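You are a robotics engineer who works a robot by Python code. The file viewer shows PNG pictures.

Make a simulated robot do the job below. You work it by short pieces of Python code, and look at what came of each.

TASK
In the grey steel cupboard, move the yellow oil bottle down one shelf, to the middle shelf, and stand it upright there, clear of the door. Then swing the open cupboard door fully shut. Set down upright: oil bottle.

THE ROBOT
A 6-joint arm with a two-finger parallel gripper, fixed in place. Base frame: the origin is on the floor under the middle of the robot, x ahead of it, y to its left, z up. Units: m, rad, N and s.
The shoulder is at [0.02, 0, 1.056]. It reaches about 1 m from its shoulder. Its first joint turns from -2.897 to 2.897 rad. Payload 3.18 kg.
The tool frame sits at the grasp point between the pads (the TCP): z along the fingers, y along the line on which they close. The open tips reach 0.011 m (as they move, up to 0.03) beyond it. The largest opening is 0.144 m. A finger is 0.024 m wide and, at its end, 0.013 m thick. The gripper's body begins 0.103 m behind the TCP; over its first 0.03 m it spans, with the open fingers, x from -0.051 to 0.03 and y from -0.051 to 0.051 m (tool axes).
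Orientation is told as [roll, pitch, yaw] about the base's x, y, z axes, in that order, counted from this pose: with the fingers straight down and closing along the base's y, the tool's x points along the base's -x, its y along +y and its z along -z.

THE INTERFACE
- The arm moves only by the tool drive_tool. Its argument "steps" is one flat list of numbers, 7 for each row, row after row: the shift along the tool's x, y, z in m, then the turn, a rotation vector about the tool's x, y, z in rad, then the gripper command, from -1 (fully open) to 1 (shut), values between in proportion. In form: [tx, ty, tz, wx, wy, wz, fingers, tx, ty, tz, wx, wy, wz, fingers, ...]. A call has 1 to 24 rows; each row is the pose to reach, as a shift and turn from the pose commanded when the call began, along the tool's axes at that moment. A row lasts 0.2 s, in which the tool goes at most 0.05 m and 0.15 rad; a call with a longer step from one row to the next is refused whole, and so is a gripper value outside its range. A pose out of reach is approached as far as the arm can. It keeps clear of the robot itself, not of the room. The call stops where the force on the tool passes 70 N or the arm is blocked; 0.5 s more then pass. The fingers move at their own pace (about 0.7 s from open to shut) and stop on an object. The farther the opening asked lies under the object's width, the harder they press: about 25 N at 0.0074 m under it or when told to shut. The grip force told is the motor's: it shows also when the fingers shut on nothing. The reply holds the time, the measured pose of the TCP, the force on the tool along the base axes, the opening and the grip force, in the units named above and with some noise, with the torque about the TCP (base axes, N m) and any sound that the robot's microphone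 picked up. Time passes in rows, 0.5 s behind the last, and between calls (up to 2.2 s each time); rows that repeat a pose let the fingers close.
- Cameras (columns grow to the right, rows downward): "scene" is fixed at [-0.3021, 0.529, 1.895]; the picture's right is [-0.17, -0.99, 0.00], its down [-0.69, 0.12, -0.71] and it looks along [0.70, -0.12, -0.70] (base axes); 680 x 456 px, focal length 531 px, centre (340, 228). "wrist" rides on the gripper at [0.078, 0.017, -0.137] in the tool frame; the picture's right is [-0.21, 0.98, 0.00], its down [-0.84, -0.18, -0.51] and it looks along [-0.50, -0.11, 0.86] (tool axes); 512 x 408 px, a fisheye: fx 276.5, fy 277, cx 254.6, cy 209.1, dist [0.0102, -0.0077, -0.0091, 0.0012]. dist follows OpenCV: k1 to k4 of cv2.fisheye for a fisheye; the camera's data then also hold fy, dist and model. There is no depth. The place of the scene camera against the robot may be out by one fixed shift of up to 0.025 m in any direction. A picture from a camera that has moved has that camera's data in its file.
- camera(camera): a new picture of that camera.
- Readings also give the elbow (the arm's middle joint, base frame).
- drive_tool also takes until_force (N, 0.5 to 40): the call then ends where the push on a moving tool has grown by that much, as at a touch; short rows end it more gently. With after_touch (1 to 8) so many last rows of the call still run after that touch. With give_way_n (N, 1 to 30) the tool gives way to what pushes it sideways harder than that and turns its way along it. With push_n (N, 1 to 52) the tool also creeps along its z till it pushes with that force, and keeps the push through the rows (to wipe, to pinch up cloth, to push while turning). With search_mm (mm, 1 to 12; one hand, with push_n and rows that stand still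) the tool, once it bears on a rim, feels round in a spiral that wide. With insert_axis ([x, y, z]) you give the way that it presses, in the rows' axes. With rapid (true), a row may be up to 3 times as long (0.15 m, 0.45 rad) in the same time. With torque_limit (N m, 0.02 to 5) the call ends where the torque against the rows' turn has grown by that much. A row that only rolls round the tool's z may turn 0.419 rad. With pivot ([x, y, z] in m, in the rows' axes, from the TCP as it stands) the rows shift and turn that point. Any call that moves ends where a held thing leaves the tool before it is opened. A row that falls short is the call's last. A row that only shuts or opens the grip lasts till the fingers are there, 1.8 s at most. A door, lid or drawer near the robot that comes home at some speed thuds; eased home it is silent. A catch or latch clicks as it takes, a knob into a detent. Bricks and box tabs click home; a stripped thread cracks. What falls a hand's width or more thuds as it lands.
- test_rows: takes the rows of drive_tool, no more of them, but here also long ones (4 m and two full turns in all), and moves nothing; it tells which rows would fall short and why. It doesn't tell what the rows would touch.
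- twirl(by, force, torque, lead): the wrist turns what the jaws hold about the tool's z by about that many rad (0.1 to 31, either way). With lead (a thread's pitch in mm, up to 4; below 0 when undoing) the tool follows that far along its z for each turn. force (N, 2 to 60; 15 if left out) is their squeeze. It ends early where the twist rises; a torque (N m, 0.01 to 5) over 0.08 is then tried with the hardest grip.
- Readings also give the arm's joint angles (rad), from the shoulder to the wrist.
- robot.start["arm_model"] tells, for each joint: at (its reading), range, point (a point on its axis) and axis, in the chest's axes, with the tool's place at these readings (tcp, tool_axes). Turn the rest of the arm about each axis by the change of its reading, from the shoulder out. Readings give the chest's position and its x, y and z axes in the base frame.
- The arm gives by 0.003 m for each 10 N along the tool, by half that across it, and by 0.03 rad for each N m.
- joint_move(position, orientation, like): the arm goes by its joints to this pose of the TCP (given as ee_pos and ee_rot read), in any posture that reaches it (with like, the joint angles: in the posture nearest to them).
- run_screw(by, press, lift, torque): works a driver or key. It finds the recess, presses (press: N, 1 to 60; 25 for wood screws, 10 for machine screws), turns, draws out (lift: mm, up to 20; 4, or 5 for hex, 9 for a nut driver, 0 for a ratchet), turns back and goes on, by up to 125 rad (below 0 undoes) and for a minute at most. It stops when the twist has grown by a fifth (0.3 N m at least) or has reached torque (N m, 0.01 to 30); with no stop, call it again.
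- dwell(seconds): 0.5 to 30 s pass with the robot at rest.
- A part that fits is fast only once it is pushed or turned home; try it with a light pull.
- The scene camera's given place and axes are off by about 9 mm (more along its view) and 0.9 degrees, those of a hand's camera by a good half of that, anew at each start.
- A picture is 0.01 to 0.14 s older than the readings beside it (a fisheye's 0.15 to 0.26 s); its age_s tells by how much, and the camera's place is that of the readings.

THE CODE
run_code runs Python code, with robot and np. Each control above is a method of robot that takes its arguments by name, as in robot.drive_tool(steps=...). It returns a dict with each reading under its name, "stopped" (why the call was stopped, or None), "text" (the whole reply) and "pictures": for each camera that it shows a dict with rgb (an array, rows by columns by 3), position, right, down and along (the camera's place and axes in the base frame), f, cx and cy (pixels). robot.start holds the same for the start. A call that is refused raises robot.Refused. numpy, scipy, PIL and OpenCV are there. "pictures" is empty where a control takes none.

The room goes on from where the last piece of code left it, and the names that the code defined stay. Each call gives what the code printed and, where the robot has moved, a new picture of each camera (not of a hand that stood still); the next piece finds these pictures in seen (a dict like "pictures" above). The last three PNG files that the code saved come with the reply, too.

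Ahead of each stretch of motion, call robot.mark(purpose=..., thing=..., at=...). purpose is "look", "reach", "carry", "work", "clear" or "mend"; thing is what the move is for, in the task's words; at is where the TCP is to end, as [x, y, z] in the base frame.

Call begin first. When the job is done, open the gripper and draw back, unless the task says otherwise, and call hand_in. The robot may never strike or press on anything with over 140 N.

Request:
begin()

```text
The code runs in /workdir/runs/start0.
t: 0.0
ee_pos: [0.4309, 0.0762, 0.9572]
ee_rot: [0.0, 0.0, 0.001]
wrist_force: [0.0, 0.6, 0.5]
ft_torque: [0.01, 0.02, -0.01]
grip_width: 0.1436
finger_force: 0.1
joint angles: [-0.183, 0.281, 0.0, 2.039, 0.0, 0.822, 0.183]
elbow: [0.164, 0.0265, 1.4221]
chest position: [-0.0, 0.0004, 1.057]
chest axes: [[1.0, 0.0, 0.0], [0.0, 1.0, 0.0], [0.0, 0.0, 1.0]]
at 0 s; pictures: scene, wrist
```

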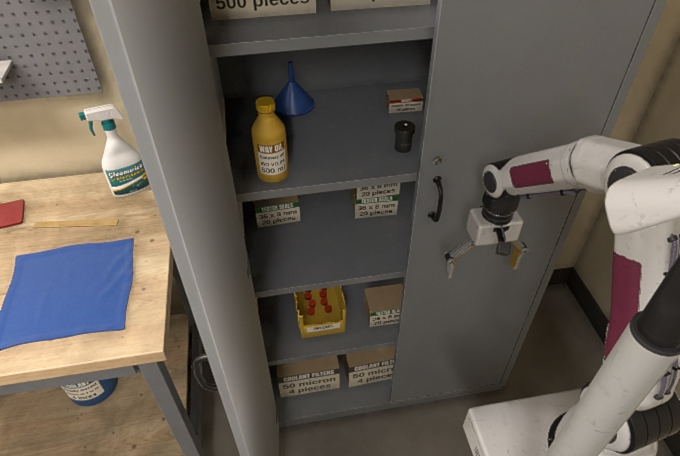

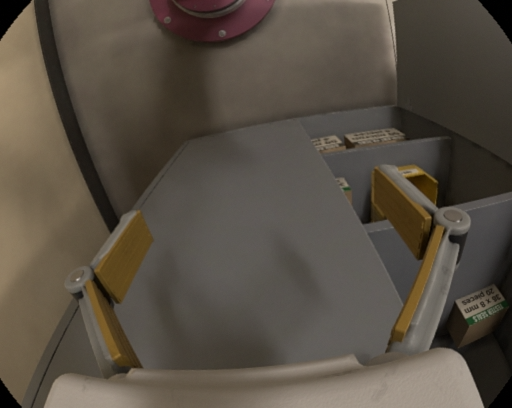

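```python
import numpy as np, cv2
from PIL import Image
s=robot.start
for k,v in s.items():
    if k!='pictures': print(k,v)
for c,p in s['pictures'].items():
    print(c,{k:v for k,v in p.items() if k!='rgb'})
im=s['pictures']['scene']['rgb']
Image.fromarray(im).resize((2040,1368),Image.LANCZOS).save('scene_big.png')
Image.fromarray(s['pictures']['wrist']['rgb']).resize((1536,1224),Image.LANCZOS).save('wrist_big.png')
```

```text
stopped None
text t: 0.0
ee_pos: [0.4309, 0.0762, 0.9572]
ee_rot: [0.0, 0.0, 0.001]
wrist_force: [0.0, 0.6, 0.5]
ft_torque: [0.01, 0.02, -0.01]
grip_width: 0.1436
finger_force: 0.1
joint angles: [-0.183, 0.281, 0.0, 2.039, 0.0, 0.822, 0.183]
elbow: [0.164, 0.0265, 1.4221]
chest position: [-0.0, 0.0004, 1.057]
chest axes: [[1.0, 0.0, 0.0], [0.0, 1.0, 0.0], [0.0, 0.0, 1.0]]
t 0.0
ee_pos [0.4309, 0.0762, 0.9572]
ee_rot [0.0, 0.0, 0.001]
wrist_force [0.0, 0.6, 0.5]
ft_torque [0.01, 0.02, -0.01]
grip_width 0.1436
finger_force 0.1
joint angles [-0.183, 0.281, 0.0, 2.039, 0.0, 0.822, 0.183]
elbow [0.164, 0.0265, 1.4221]
chest position [-0.0, 0.0004, 1.057]
chest axes [[1.0, 0.0, 0.0], [0.0, 1.0, 0.0], [0.0, 0.0, 1.0]]
arm_model {'at': [-0.18326, 0.28117, 0.0, 2.0382, -0.0007, 0.82135, 0.18378], 'range': [[-2.86234, 2.86234], [-1.46608, 2.05949], [0.0, 0.0], [0.03491, 2.56563], [-2.86234, 2.86234], [-2.00713, 0.95993], [-3.00197, 3.00197]], 'point': [[0.02, 0.0, -0.1684], [0.02, 0.0, 0.0], [0.0522, 0.006, 0.1134], [0.1635, 0.0266, 0.3674], [0.2667, 0.0457, 0.3221], [0.4316, 0.0763, 0.1664], [0.4316, 0.0763, 0.0964]], 'axis': [[0.0, 0.0, -1.0], [-0.1822, 0.9833, 0.0], [0.0, 0.0, 0.0], [-0.1822, 0.9833, 0.0], [0.7203, 0.1335, -0.6807], [-0.1826, 0.9832, -0.0005], [0.0008, -0.0003, -1.0]], 'slides': [False, False, False, False, False, False, False], 'tcp':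 [0.4318, 0.0762, -0.0996], 'tool_axes': [[-1.0, 0.0001, -0.0008], [0.0001, 1.0, -0.0003], [0.0008, -0.0003, -1.0]]}
scene {'position': array([-0.3021,  0.529 ,  1.895 ]), 'right': array([-0.1708, -0.9853,  0.    ]), 'down': array([-0.6895,  0.1195, -0.7143]), 'along': array([ 0.7039, -0.122 , -0.6998]), 'f': 531.0, 'cx': 340.0, 'cy': 228.0, 'age_s': 0.033}
wrist {'position': array([0.3538, 0.0929, 1.0937]), 'right': array([ 2.094e-01,  9.779e-01, -3.000e-04]), 'down': array([ 0.8422, -0.1801,  0.5082]), 'along': array([ 0.4968, -0.1067, -0.8612]), 'f': 276.5, 'cx': 254.6, 'cy': 209.1, 'fy': 277.0, 'dist': array([ 0.0102, -0.0077, -0.0091,  0.0012]), 'model': 'fisheye', 'age_s': 0.179}
at 0 s; pictures: wrist_big.png
```

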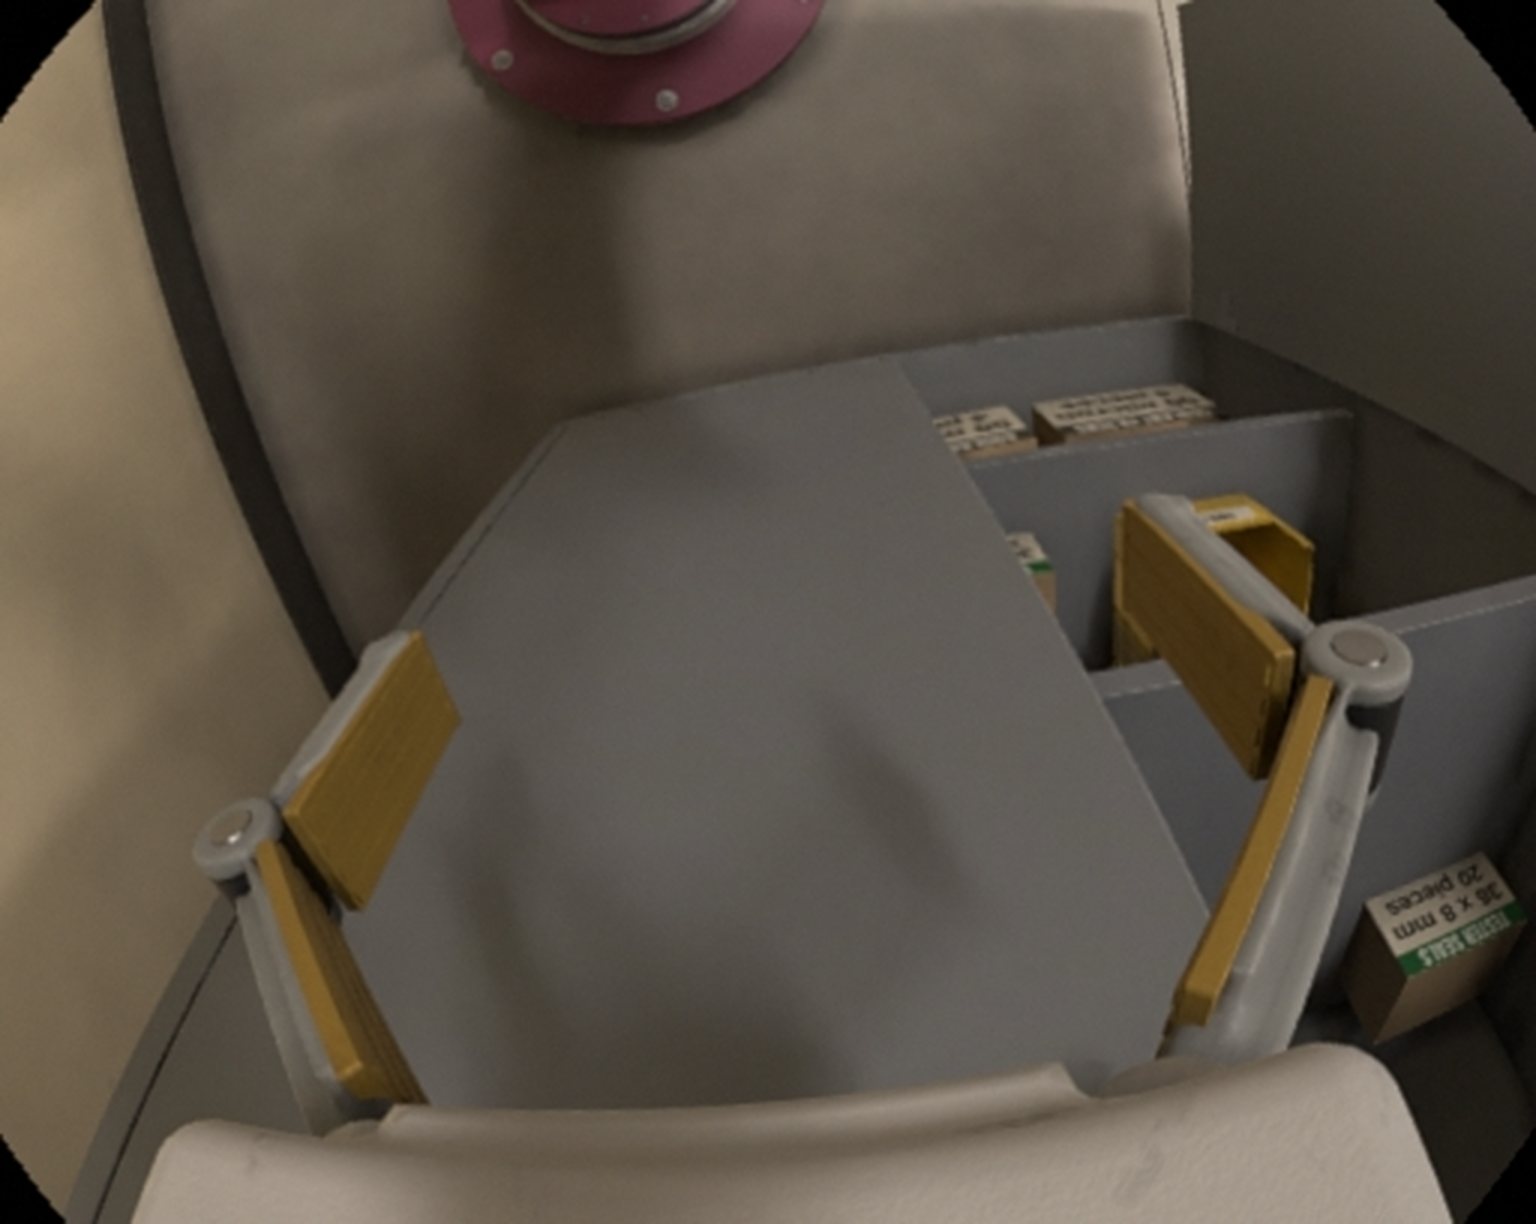

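View /workdir/runs/start0/scene_big.png

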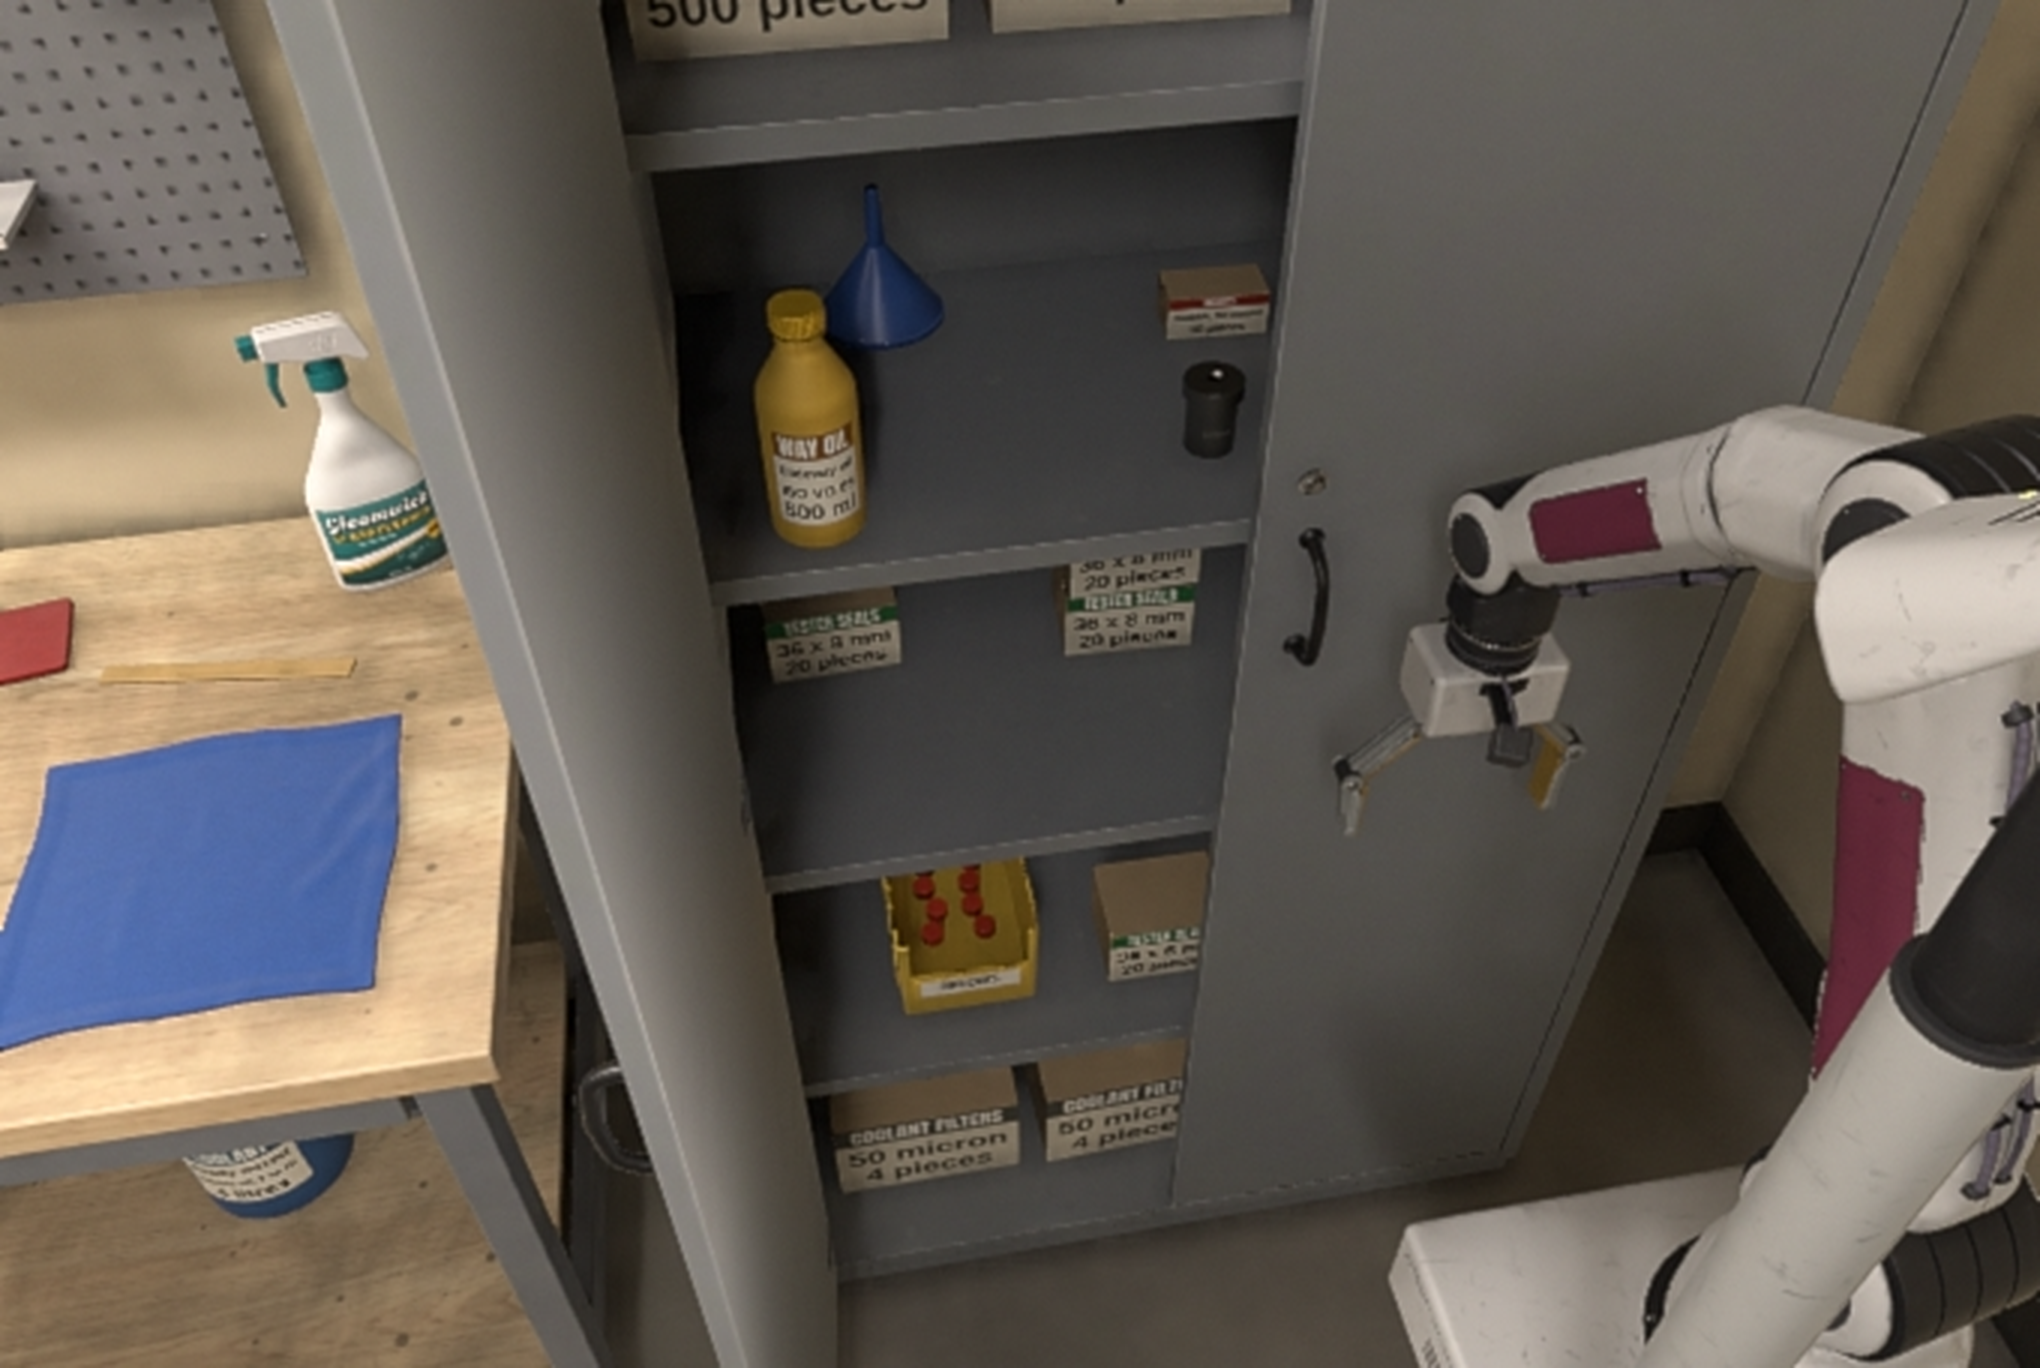

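```python
def ray(p,u,v):
    if p.get('model')=='fisheye':
        K=np.array([[p['f'],0,p['cx']],[0,p['fy'],p['cy']],[0,0,1.]])
        xd=(u-p['cx'])/p['f']; yd=(v-p['cy'])/p['fy']
        td=np.hypot(xd,yd); th=td; k=p['dist']
        for i in range(30):
            th=td/(1+k[0]*th**2+k[1]*th**4+k[2]*th**6+k[3]*th**8)
        d=np.array([np.sin(th)*xd/max(td,1e-9),np.sin(th)*yd/max(td,1e-9),np.cos(th)])
    else:
        d=np.array([(u-p['cx'])/p['f'],(v-p['cy'])/p['f'],1.])
    w=d[0]*np.array(p['right'])+d[1]*np.array(p['down'])+d[2]*np.array(p['along'])
    return np.array(p['position']),w/np.linalg.norm(w)
def proj(p,X):
    d=np.array(X)-p['position']; x,y,z=d@p['right'],d@p['down'],d@p['along']
    if p.get('model')=='fisheye':
        r=np.hypot(x,y); th=np.arctan2(r,z); k=p['dist']
        td=th*(1+k[0]*th**2+k[1]*th**4+k[2]*th**6+k[3]*th**8)
        return np.array([p['cx']+p['f']*td*x/r,p['cy']+p['fy']*td*y/r])
    return np.array([p['cx']+p['f']*x/z,p['cy']+p['f']*y/z])
def tri(*rs):
    A=np.zeros((3,3));b=np.zeros(3)
    for o,d in rs:
        M=np.eye(3)-np.outer(d,d);A+=M;b+=M@o
    X=np.linalg.solve(A,b)
    return X.round(4),[round(float(np.linalg.norm(np.cross(X-o,d))),4) for o,d in rs]
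def hit(r,ax,val):
    o,d=r; return (o+d*(val-o[ax])/d[ax]).round(4)
S0=s['pictures']['scene'];W0=s['pictures']['wrist']
def B(u,v,k=3): return ((u+.5)/k-.5,(v+.5)/k-.5)
for n,a,b in [('bl',(838,1268),(1193,318)),('door bl',(1172,1205),(897,357)),('door br',(1503,1157),(567,425)),('sh1 l',(805,1087),(1352,415)),
  ('box mid bl',(777,683),(1482,855)),('box mid br',(901,661),(1366,903)),('box0 bl',(845,1193),(1183,386)),('box0 br',(1019,1163),(1035,404)),('bin bl',(908,1013),(1245,496)),('tip',(1350,833),(1160,497))]:
    print(n,tri(ray(S0,*B(*a)),ray(W0,*B(*b))))
print(proj(S0,[0.4309,0.0762+0.078,0.9572-0.011])*3,proj(S0,[0.4309,0.0762-0.078,0.9572-0.011])*3, proj(S0,W0['position'])*3)
print(hit(ray(S0,*B(838,1282)),2,0),hit(ray(S0,*B(1505,1170)),2,0))
```

```text
bl (array([0.5833, 0.5973, 0.1036]), [0.0072, 0.0072])
door bl (array([0.5767, 0.1988, 0.1319]), [0.0053, 0.0053])
door br (array([ 0.5815, -0.219 ,  0.1027]), [0.0088, 0.0088])
sh1 l (array([0.6088, 0.5984, 0.452 ]), [0.0035, 0.0035])
box mid bl (array([0.8644, 0.5751, 0.7788]), [0.0006, 0.0006])
box mid br (array([0.8731, 0.4497, 0.7771]), [0.0033, 0.0033])
box0 bl (array([0.6749, 0.5793, 0.1034]), [0.0054, 0.0054])
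box0 br (array([0.6681, 0.3655, 0.1178]), [0.0036, 0.0036])
bin bl (array([0.6829, 0.4819, 0.4424]), [0.0003, 0.0003])
tip (array([0.418 , 0.1506, 0.9737]), [0.0057, 0.0057])
[1337.25236845  849.75994882] [1529.12154808  823.36659733] [1490.44924636  784.72353804]
[0.6089 0.5995 0.    ] [ 0.6112 -0.2663  0.    ]
at 0 s; pictures: none, as the robot has not moved
```

```python
def avg(cam,n=6):
    ps=[robot.camera(camera=cam)['pictures'][cam] for i in range(n)]
    p=dict(ps[-1]); p['rgb']=np.mean([q['rgb'].astype(float) for q in ps],0).round().astype(np.uint8)
    for k in ['position','right','down','along']: p[k]=np.mean([q[k] for q in ps],0)
    return p
def crop(p,x0,y0,x1,y1,k,name,gamma=0.7,pts=None):
    im=p['rgb'][y0:y1,x0:x1].astype(float)/255
    im=(255*im**gamma).astype(np.uint8)
    im=cv2.resize(im,None,fx=k,fy=k,interpolation=cv2.INTER_CUBIC)
    st=10 if k>=6 else 20
    for x in range((x0//st+1)*st,x1,st):
        X=int((x-x0+.5)*k); cv2.line(im,(X,0),(X,8),(0,255,0),1); cv2.putText(im,str(x),(X-12,20),0,0.4,(0,255,0),1)
    for y in range((y0//st+1)*st,y1,st):
        Y=int((y-y0+.5)*k); cv2.line(im,(0,Y),(8,Y),(0,255,0),1); cv2.putText(im,str(y),(10,Y+4),0,0.4,(0,255,0),1)
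    if pts is not None:
        for P in pts:
            u,v=proj(p,P); cv2.circle(im,(int((u-x0+.5)*k),int((v-y0+.5)*k)),1,(255,0,0),-1)
    Image.fromarray(im).save(name)
S0=avg('scene');W0=avg('wrist')
crop(S0,190,0,460,260,5,'a.png');crop(S0,170,230,440,456,5,'b.png');crop(S0,410,140,560,290,8,'c.png')
```

```text
at 0 s; pictures: a.png, b.png, c.png
```

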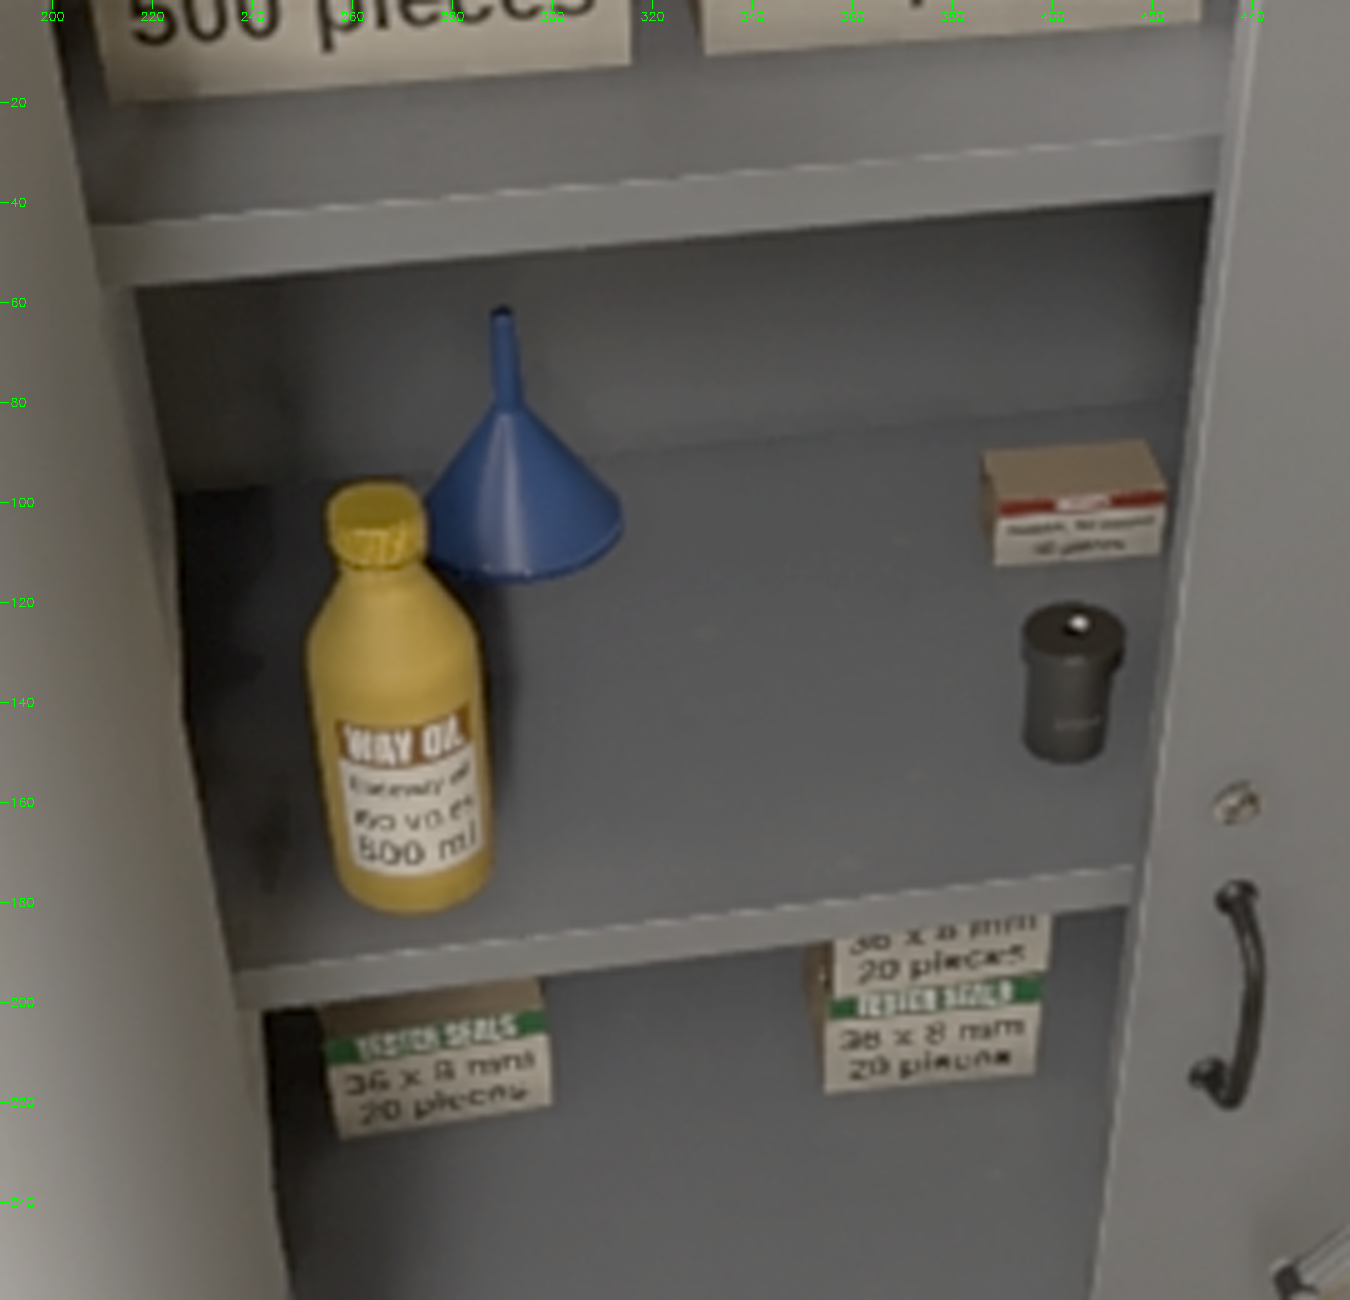

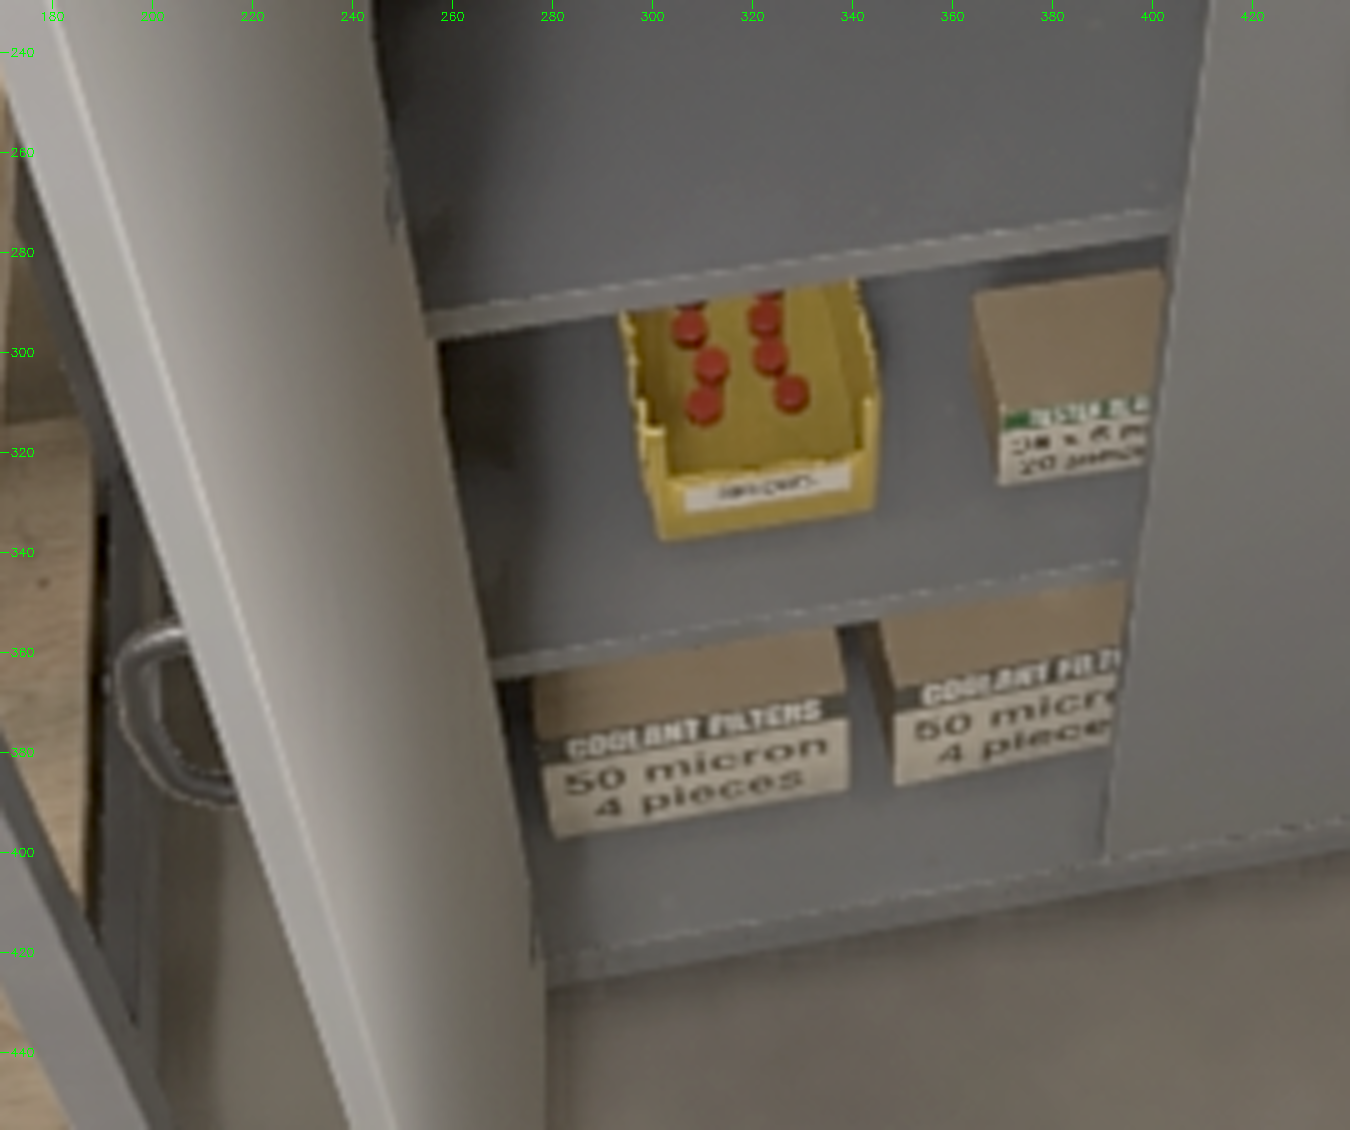

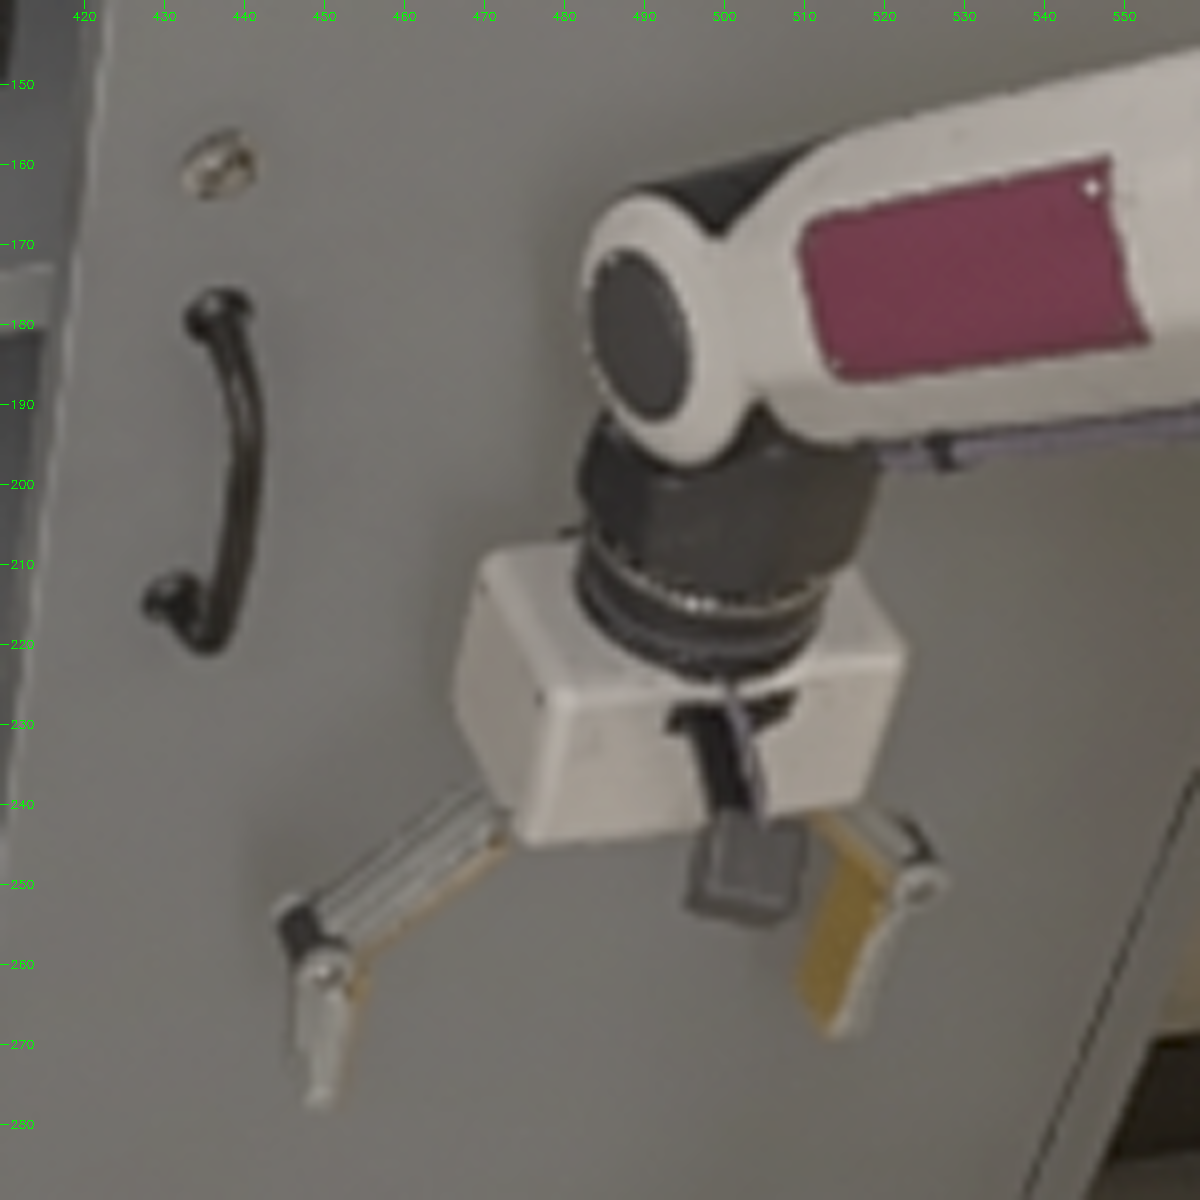

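```python
crop(W0,280,0,512,230,6,'a.png');crop(W0,330,160,512,380,6,'b.png');crop(W0,20,100,260,408,4,'c.png')
```

```text
at 0 s; pictures: a.png, b.png, c.png
```

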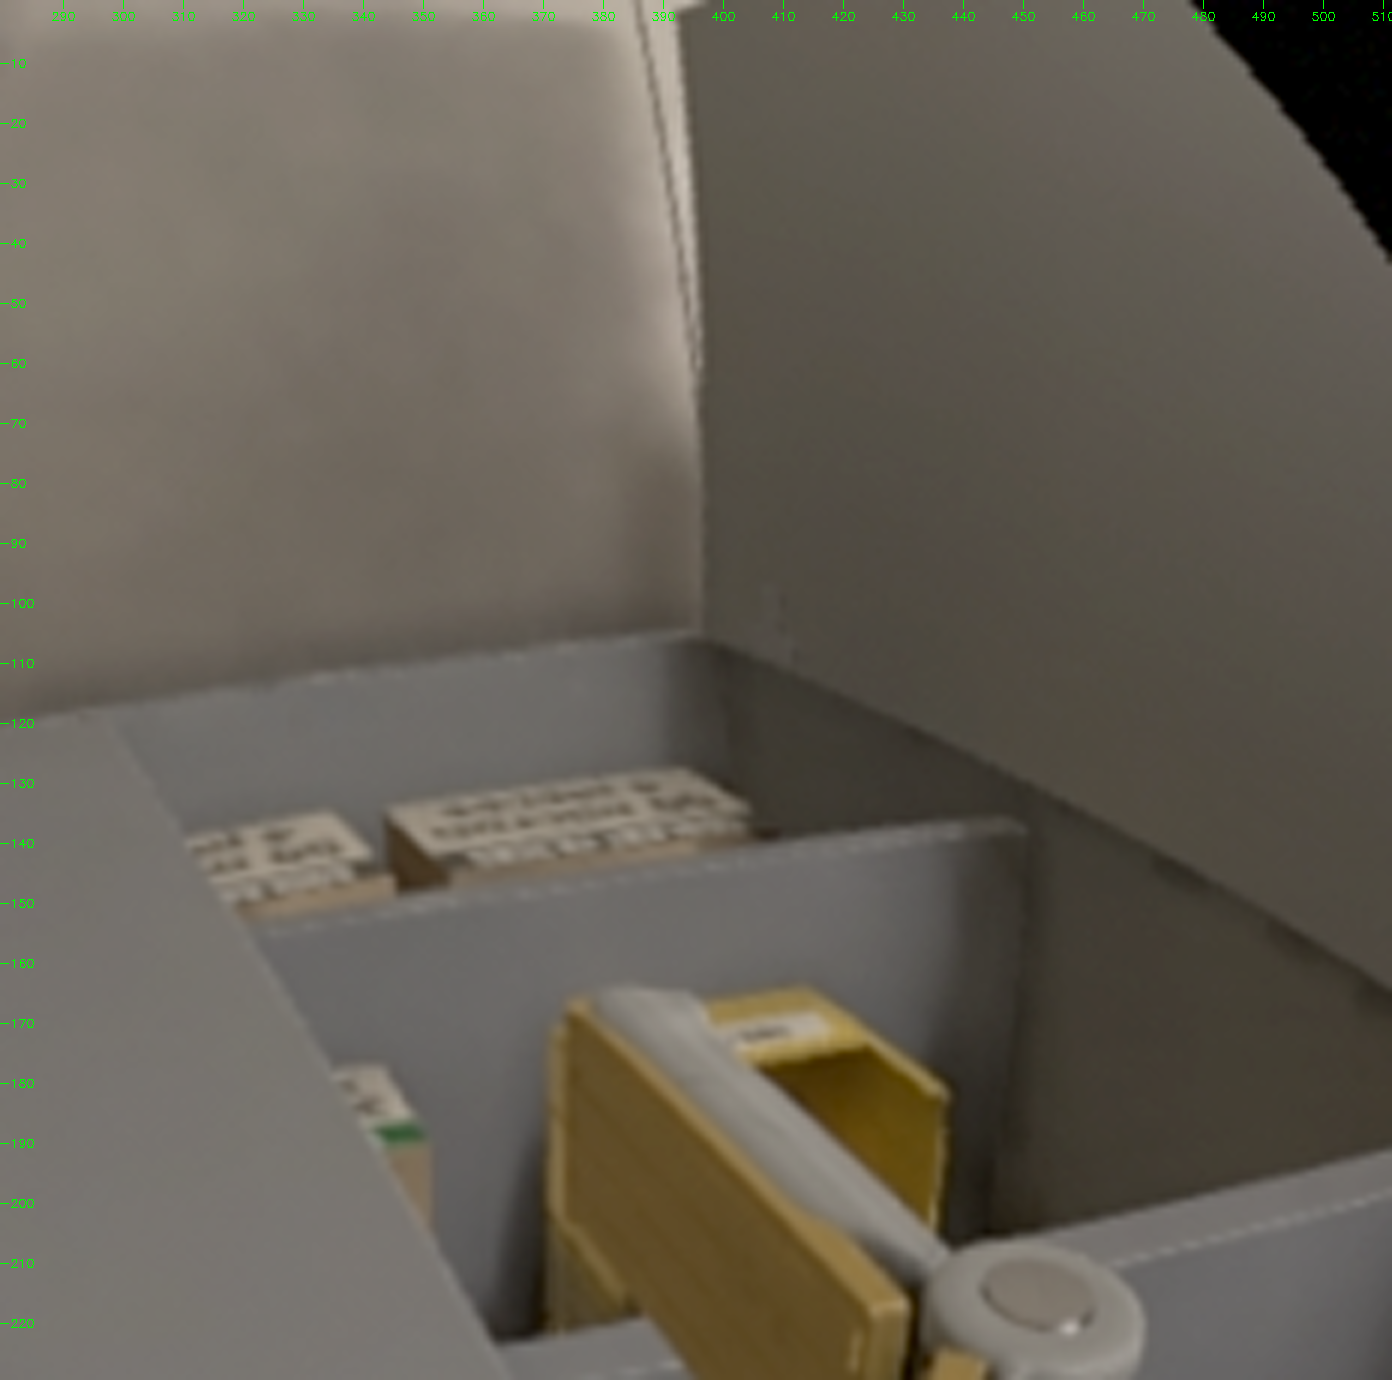

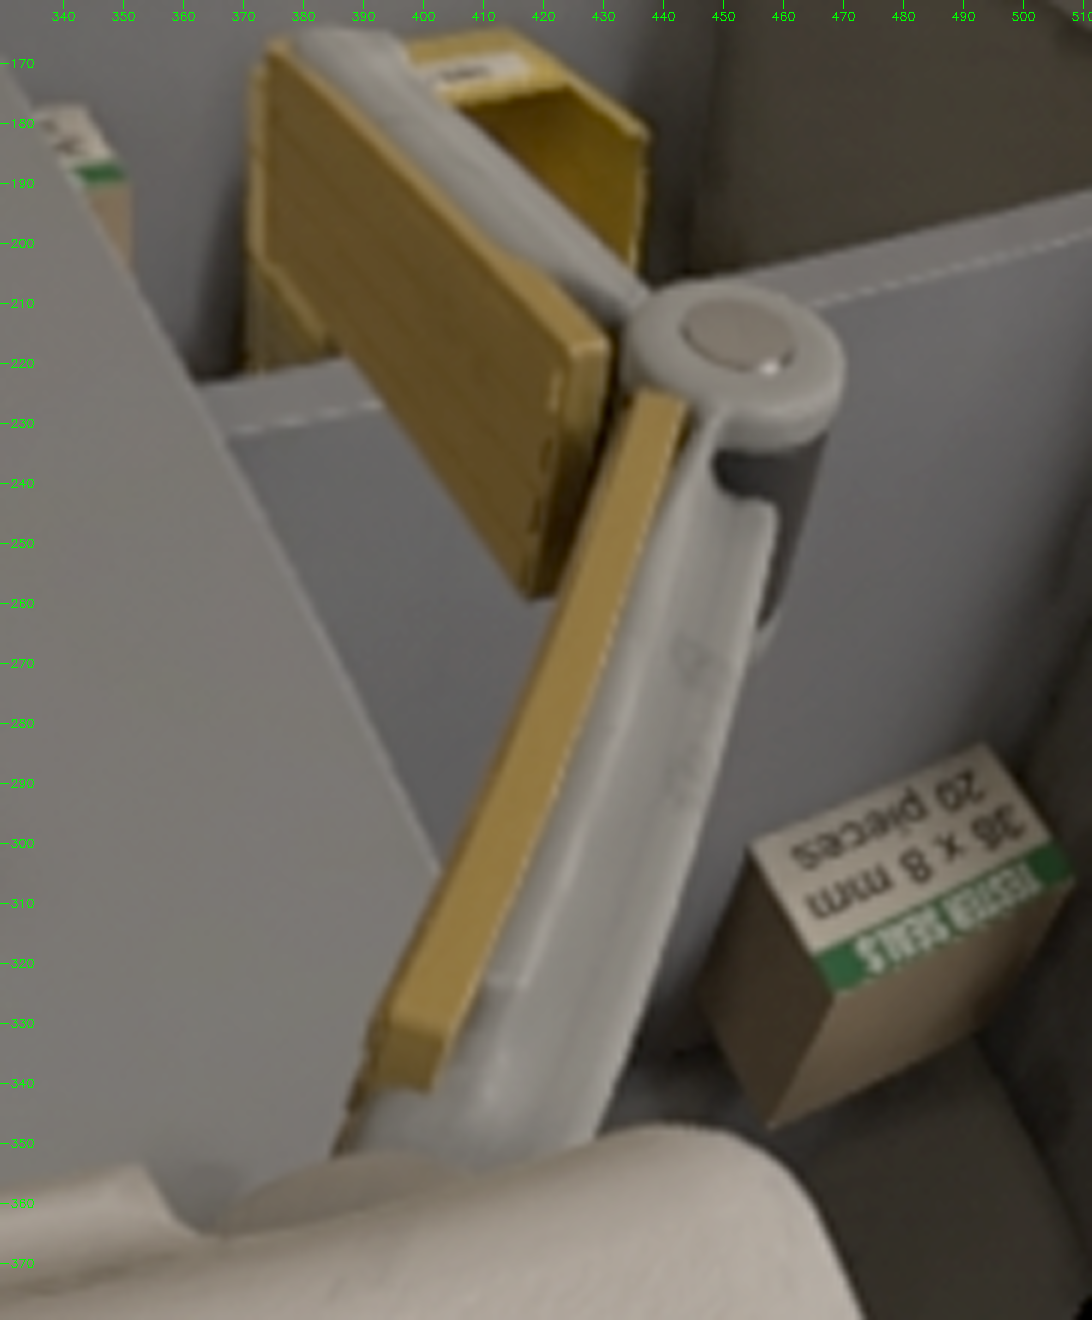

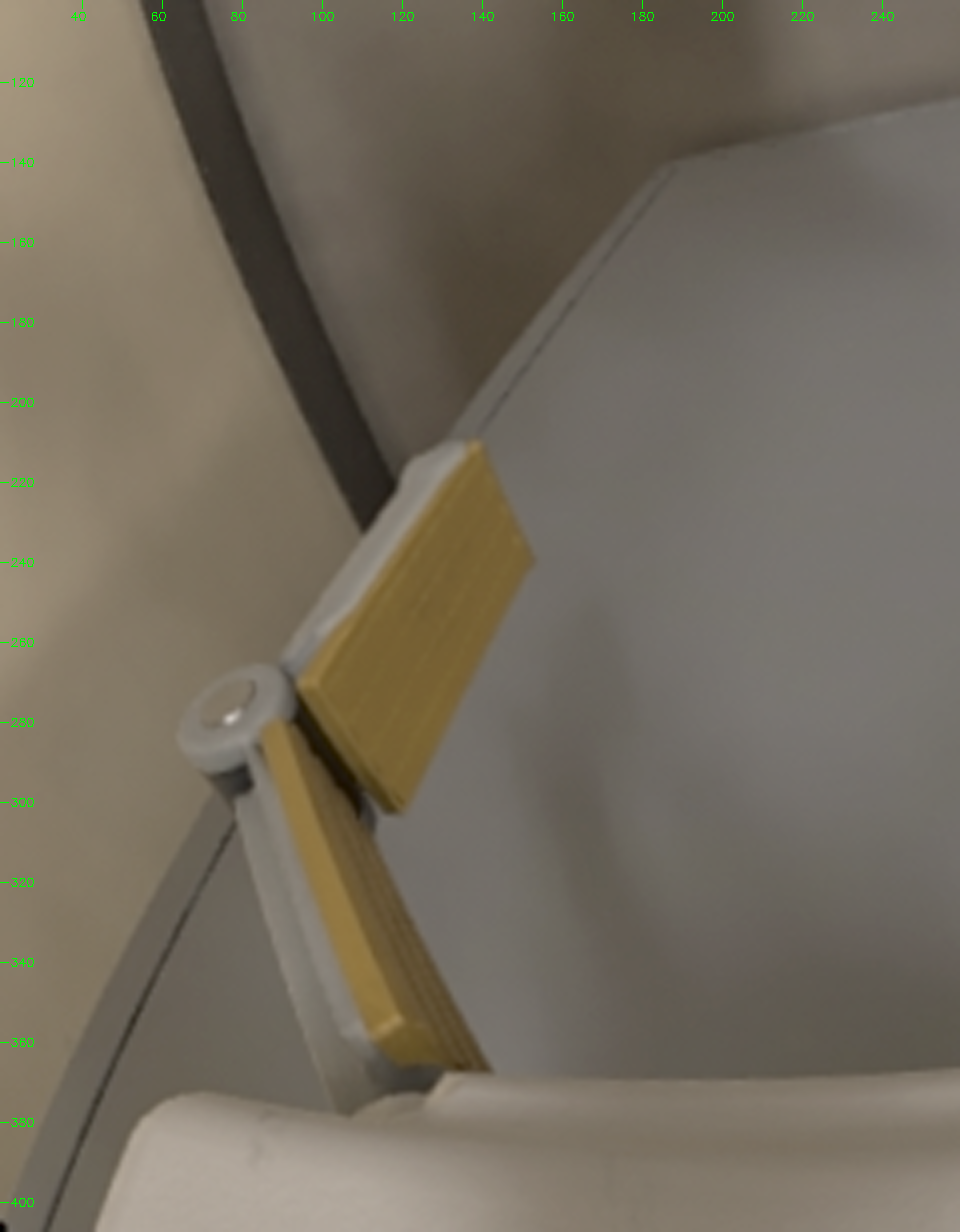

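```python
from scipy.spatial.transform import Rotation as Rot
from scipy.optimize import least_squares
R0=np.diag([-1.,1,-1])
def Rof(rpy): return Rot.from_euler('xyz',rpy).as_matrix()@R0
def rpyof(R): return Rot.from_matrix(R@R0.T).as_euler('xyz')
W0['R']=Rof(s['ee_rot']);W0['tcp']=np.array(s['ee_pos'])
def C(x0,y0,k): return lambda X,Y:(x0+(X+.5)/k-.5,y0+(Y+.5)/k-.5)
sa,sb,sc=C(190,0,5),C(170,230,5),C(410,140,8)
wa,wb,wc=C(280,0,6),C(330,160,6),C(20,100,4)
PAR={} # name:(init,sigma)
for n in 'xyz':
    PAR['st'+n]=(0,0.013);PAR['sr'+n]=(0,0.011);PAR['wt'+n]=(0,0.0035);PAR['wr'+n]=(0,0.006)
PAR.update(yaw=(0,.1),xd=(.58,1),xs=(.61,1),ym=(.19,1),yr=(-.23,1),z0=(.08,1),z1=(.43,1),z2=(.78,1),z3=(1.13,1),z4=(1.48,1),th=(.03,1),tipz=(.011,.002),tipx=(.011,.002),kx=(.014,.01),ky=(.08,.02),kz=(-.04,.02))
def corr(p,q):
    p2=dict(p)
    if p.get('model')=='fisheye':
        t=p['R']@np.array([q['wt'+n] for n in 'xyz']); r=p['R']@np.array([q['wr'+n] for n in 'xyz'])
    else:
        t=np.array([q['st'+n] for n in 'xyz']); r=np.array([q['sr'+n] for n in 'xyz'])
    M=Rot.from_rotvec(r).as_matrix()
    p2['position']=p['position']+t
    for k in ['right','down','along']: p2[k]=M@p[k]
    return p2
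def cup(q,x,y,z):
    c,s_=np.cos(q['yaw']),np.sin(q['yaw']); dx,dy=x-.6,y-.4
    return np.array([.6+c*dx-s_*dy,.4+s_*dx+c*dy,z])
def hl(x,z): return lambda q:(cup(q,x(q),0,z(q)),cup(q,x(q),1,z(q)))
def vl(x,y): return lambda q:(cup(q,x(q),y(q),0),cup(q,x(q),y(q),1))
G=lambda n:(lambda q:q[n])
LO=lambda n:(lambda q:q[n]-q['th'])
LINES=[];PTS=[]
def L(p,f,*px,sig=.7):
    for u in px: LINES.append((p,f,u,sig))
L(S0,hl(G('xs'),G('z4')),sa(95,228),sa(1220,135));L(S0,hl(G('xs'),LO('z4')),sa(135,286),sa(1213,195))
L(S0,hl(G('xs'),G('z3')),sa(235,975),sa(1130,868));L(S0,hl(G('xs'),LO('z3')),sa(262,1008),sa(1128,905))
L(S0,hl(G('xs'),G('z2')),sb(430,315),sb(1165,210));L(S0,hl(G('xs'),LO('z2')),sb(440,339),sb(1165,236))
L(S0,hl(G('xs'),G('z1')),sb(492,662),sb(1115,563))
L(W0,hl(G('xs'),G('z2')),wb(235,433),wb(380,405),wb(820,304),wb(1088,231));L(W0,hl(G('xs'),LO('z2')),wb(200,385),wb(720,277),wb(1088,189))
L(W0,hl(G('xs'),G('z1')),wa(275,932),wa(970,828))
L(S0,vl(G('xd'),G('ym')),sa(1255,10),sa(1150,840),sb(1183,215),sb(1108,855))
L(W0,vl(G('xd'),G('ym')),wa(115,730),wb(215,440),wb(430,865))
L(S0,vl(G('xd'),G('yr')),B(1966,0),sc(1195,780),sc(1028,1195),B(1503,1157))
L(W0,vl(G('xd'),G('yr')),wc(672,172),wc(485,425),wc(232,828),wc(48,1225))
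def fp(name,init,*obs,sig=.7,z=None):
    for n,v in zip('xyz',init):
        if not(n=='z' and z): PAR[name+n]=(v,1)
    f=lambda q:np.array([q[name+'x'],q[name+'y'],q[z] if z else q[name+'z']])
    for p,u in obs: PTS.append((p,f,u,sig))
fp('b1',(.86,.57,.78),(S0,sa(341,1138)),(W0,wb(984,743)),z='z2')
fp('b2',(.86,.45,.78),(S0,sa(552,1102)),(W0,wb(750,843)),z='z2')
fp('b3',(.86,.57,.85),(S0,sa(324,1043)),(W0,wb(1075,878)))
fp('b4',(.86,.45,.85),(S0,sa(545,1008)),(W0,wb(835,995)))
fp('b5',(.67,.58,.1),(S0,sb(557,838)),(W0,wa(685,768)),z='z0')
fp('b6',(.67,.36,.1),(S0,sb(849,788)),(W0,wa(386,806)),z='z0')
fp('b7',(.67,.32,.1),(S0,sb(896,786)),(W0,wa(331,811)),z='z0')
fp('b8',(.68,.48,.44),(S0,sb(661,541)),(W0,wa(810,987)),z='z1')
fp('b9',(.68,.25,.44),(S0,sb(1000,486)),(W0,wa(383,1066)),z='z1')
T0=lambda x,y,z:W0['tcp']+W0['R']@np.array([x,y,z])
PTS+= [(W0,lambda q:T0(q['tipx'],.0718,q['tipz']),wb(272,45),1.5),(W0,lambda q:T0(-q['tipx'],.0718,q['tipz']),wb(264,255),1.5),
       (W0,lambda q:T0(q['tipx'],-.0718,q['tipz']),wc(481,442),1.5),(W0,lambda q:T0(-q['tipx'],-.0718,q['tipz']),wc(536,560),1.5),
       (S0,lambda q:T0(q['tipx'],-.0718,q['tipz']),sc(826,1036),1),(S0,lambda q:T0(-q['tipx'],-.0718,q['tipz']),sc(797,988),1),
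       (W0,lambda q:T0(q['kx'],q['ky'],q['kz']),wb(738,333),1),(W0,lambda q:T0(q['kx'],-q['ky'],q['kz']),wc(229,701),1),
       (S0,lambda q:T0(q['kx'],q['ky'],q['kz']),sc(324,972),.7),(S0,lambda q:T0(q['kx'],-q['ky'],q['kz']),sc(921,886),.7)]
L(S0,hl(lambda q:q['xd']+.02,lambda q:0),sb(548,990),sb(1345,850),sig=4)
def fit(show=True):
    names=list(PAR);x0=np.array([PAR[n][0] for n in names],float);sg=np.array([PAR[n][1] for n in names])
    def res(x):
        q=dict(zip(names,x));r=list((x-x0)/sg);cc={}
        def cp(p):
            if id(p) not in cc: cc[id(p)]=corr(p,q)
            return cc[id(p)]
        for p,f,u,sig in LINES:
            o,d=ray(cp(p),*u);a,b=f(q);n=np.cross(a-o,b-o);r.append(n@d/np.linalg.norm(n)*p['f']/sig)
        for p,f,u,sig in PTS: r+=list((proj(cp(p),f(q))-u)/sig)
        return np.array(r)
    o=least_squares(res,x0,loss='soft_l1',f_scale=2,x_scale=np.minimum(sg,.01))
    sd=np.sqrt(np.diag(np.linalg.inv(o.jac.T@o.jac)))
    if show:
        print('; '.join(f'{n} {v:.4f}±{e:.4f}' for n,v,e in zip(names,o.x,sd)));print(o.fun[len(names):].round(1))
    return dict(zip(names,o.x))
Q=fit()
```

```text
stx -0.0064±0.0085; srx 0.0053±0.0023; wtx 0.0011±0.0007; wrx 0.0066±0.0023; sty 0.0034±0.0064; sry -0.0029±0.0032; wty 0.0000±0.0007; wry 0.0050±0.0023; stz -0.0221±0.0101; srz -0.0047±0.0039; wtz 0.0050±0.0022; wrz -0.0059±0.0034; yaw 0.0017±0.0044; xd 0.5865±0.0034; xs 0.6130±0.0038; ym 0.1968±0.0017; yr -0.2265±0.0043; z0 0.0731±0.0152; z1 0.4167±0.0094; z2 0.7619±0.0051; z3 1.1059±0.0031; z4 1.4511±0.0051; th 0.0225±0.0010; tipz 0.0091±0.0021; tipx 0.0115±0.0005; kx 0.0123±0.0013; ky 0.0867±0.0014; kz -0.0501±0.0026; b1x 0.8616±0.0069; b1y 0.5813±0.0065; b2x 0.8686±0.0070; b2y 0.4529±0.0050; b3x 0.8624±0.0071; b3y 0.5819±0.0065; b3z 0.8400±0.0047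; b4x 0.8686±0.0072; b4y 0.4523±0.0050; b4z 0.8394±0.0046; b5x 0.6748±0.0061; b5y 0.5870±0.0069; b6x 0.6748±0.0060; b6y 0.3699±0.0044; b7x 0.6715±0.0059; b7y 0.3341±0.0041; b8x 0.6822±0.0051; b8y 0.4896±0.0055; b9x 0.6861±0.0050; b9y 0.2652±0.0031
[ 0.3 -0.1  0.2 -0.5 -0.3 -0.2  0.5  0.  -0.5 -0.3 -0.  -0.3  0.2  0.2
 -0.   0.4  0.4 -0.1 -0.2  0.1  0.2  0.3 -0.8  0.2 -0.2 -0.6  0.7 -0.3
  0.3 -0.1  0.3 -0.5 -0.5  1.  -0.2 -0.5  0.1  0.2 -0.5 -0.5 -0.  -0.
 -0.  -0.  -0.   0.4  0.   0.3  0.1 -0.7 -0.  -0.5  0.  -0.1  0.  -0.1
  0.1  0.1  0.1  0.1  0.   0.5  0.   0.5  0.4 -0.   0.4  0.   0.2  0.1
  0.3  0.2 -0.3 -0.3 -0.2 -0.2 -0.8 -0.   0.2 -0.4  0.1 -0.  -0.1 -0.2
 -0.3  0.1 -0.7 -1.2  0.1  0.   0.1  0.4  0.2  0.6  0.2  1. ]
at 0 s; pictures: none, as the robot has not moved
```

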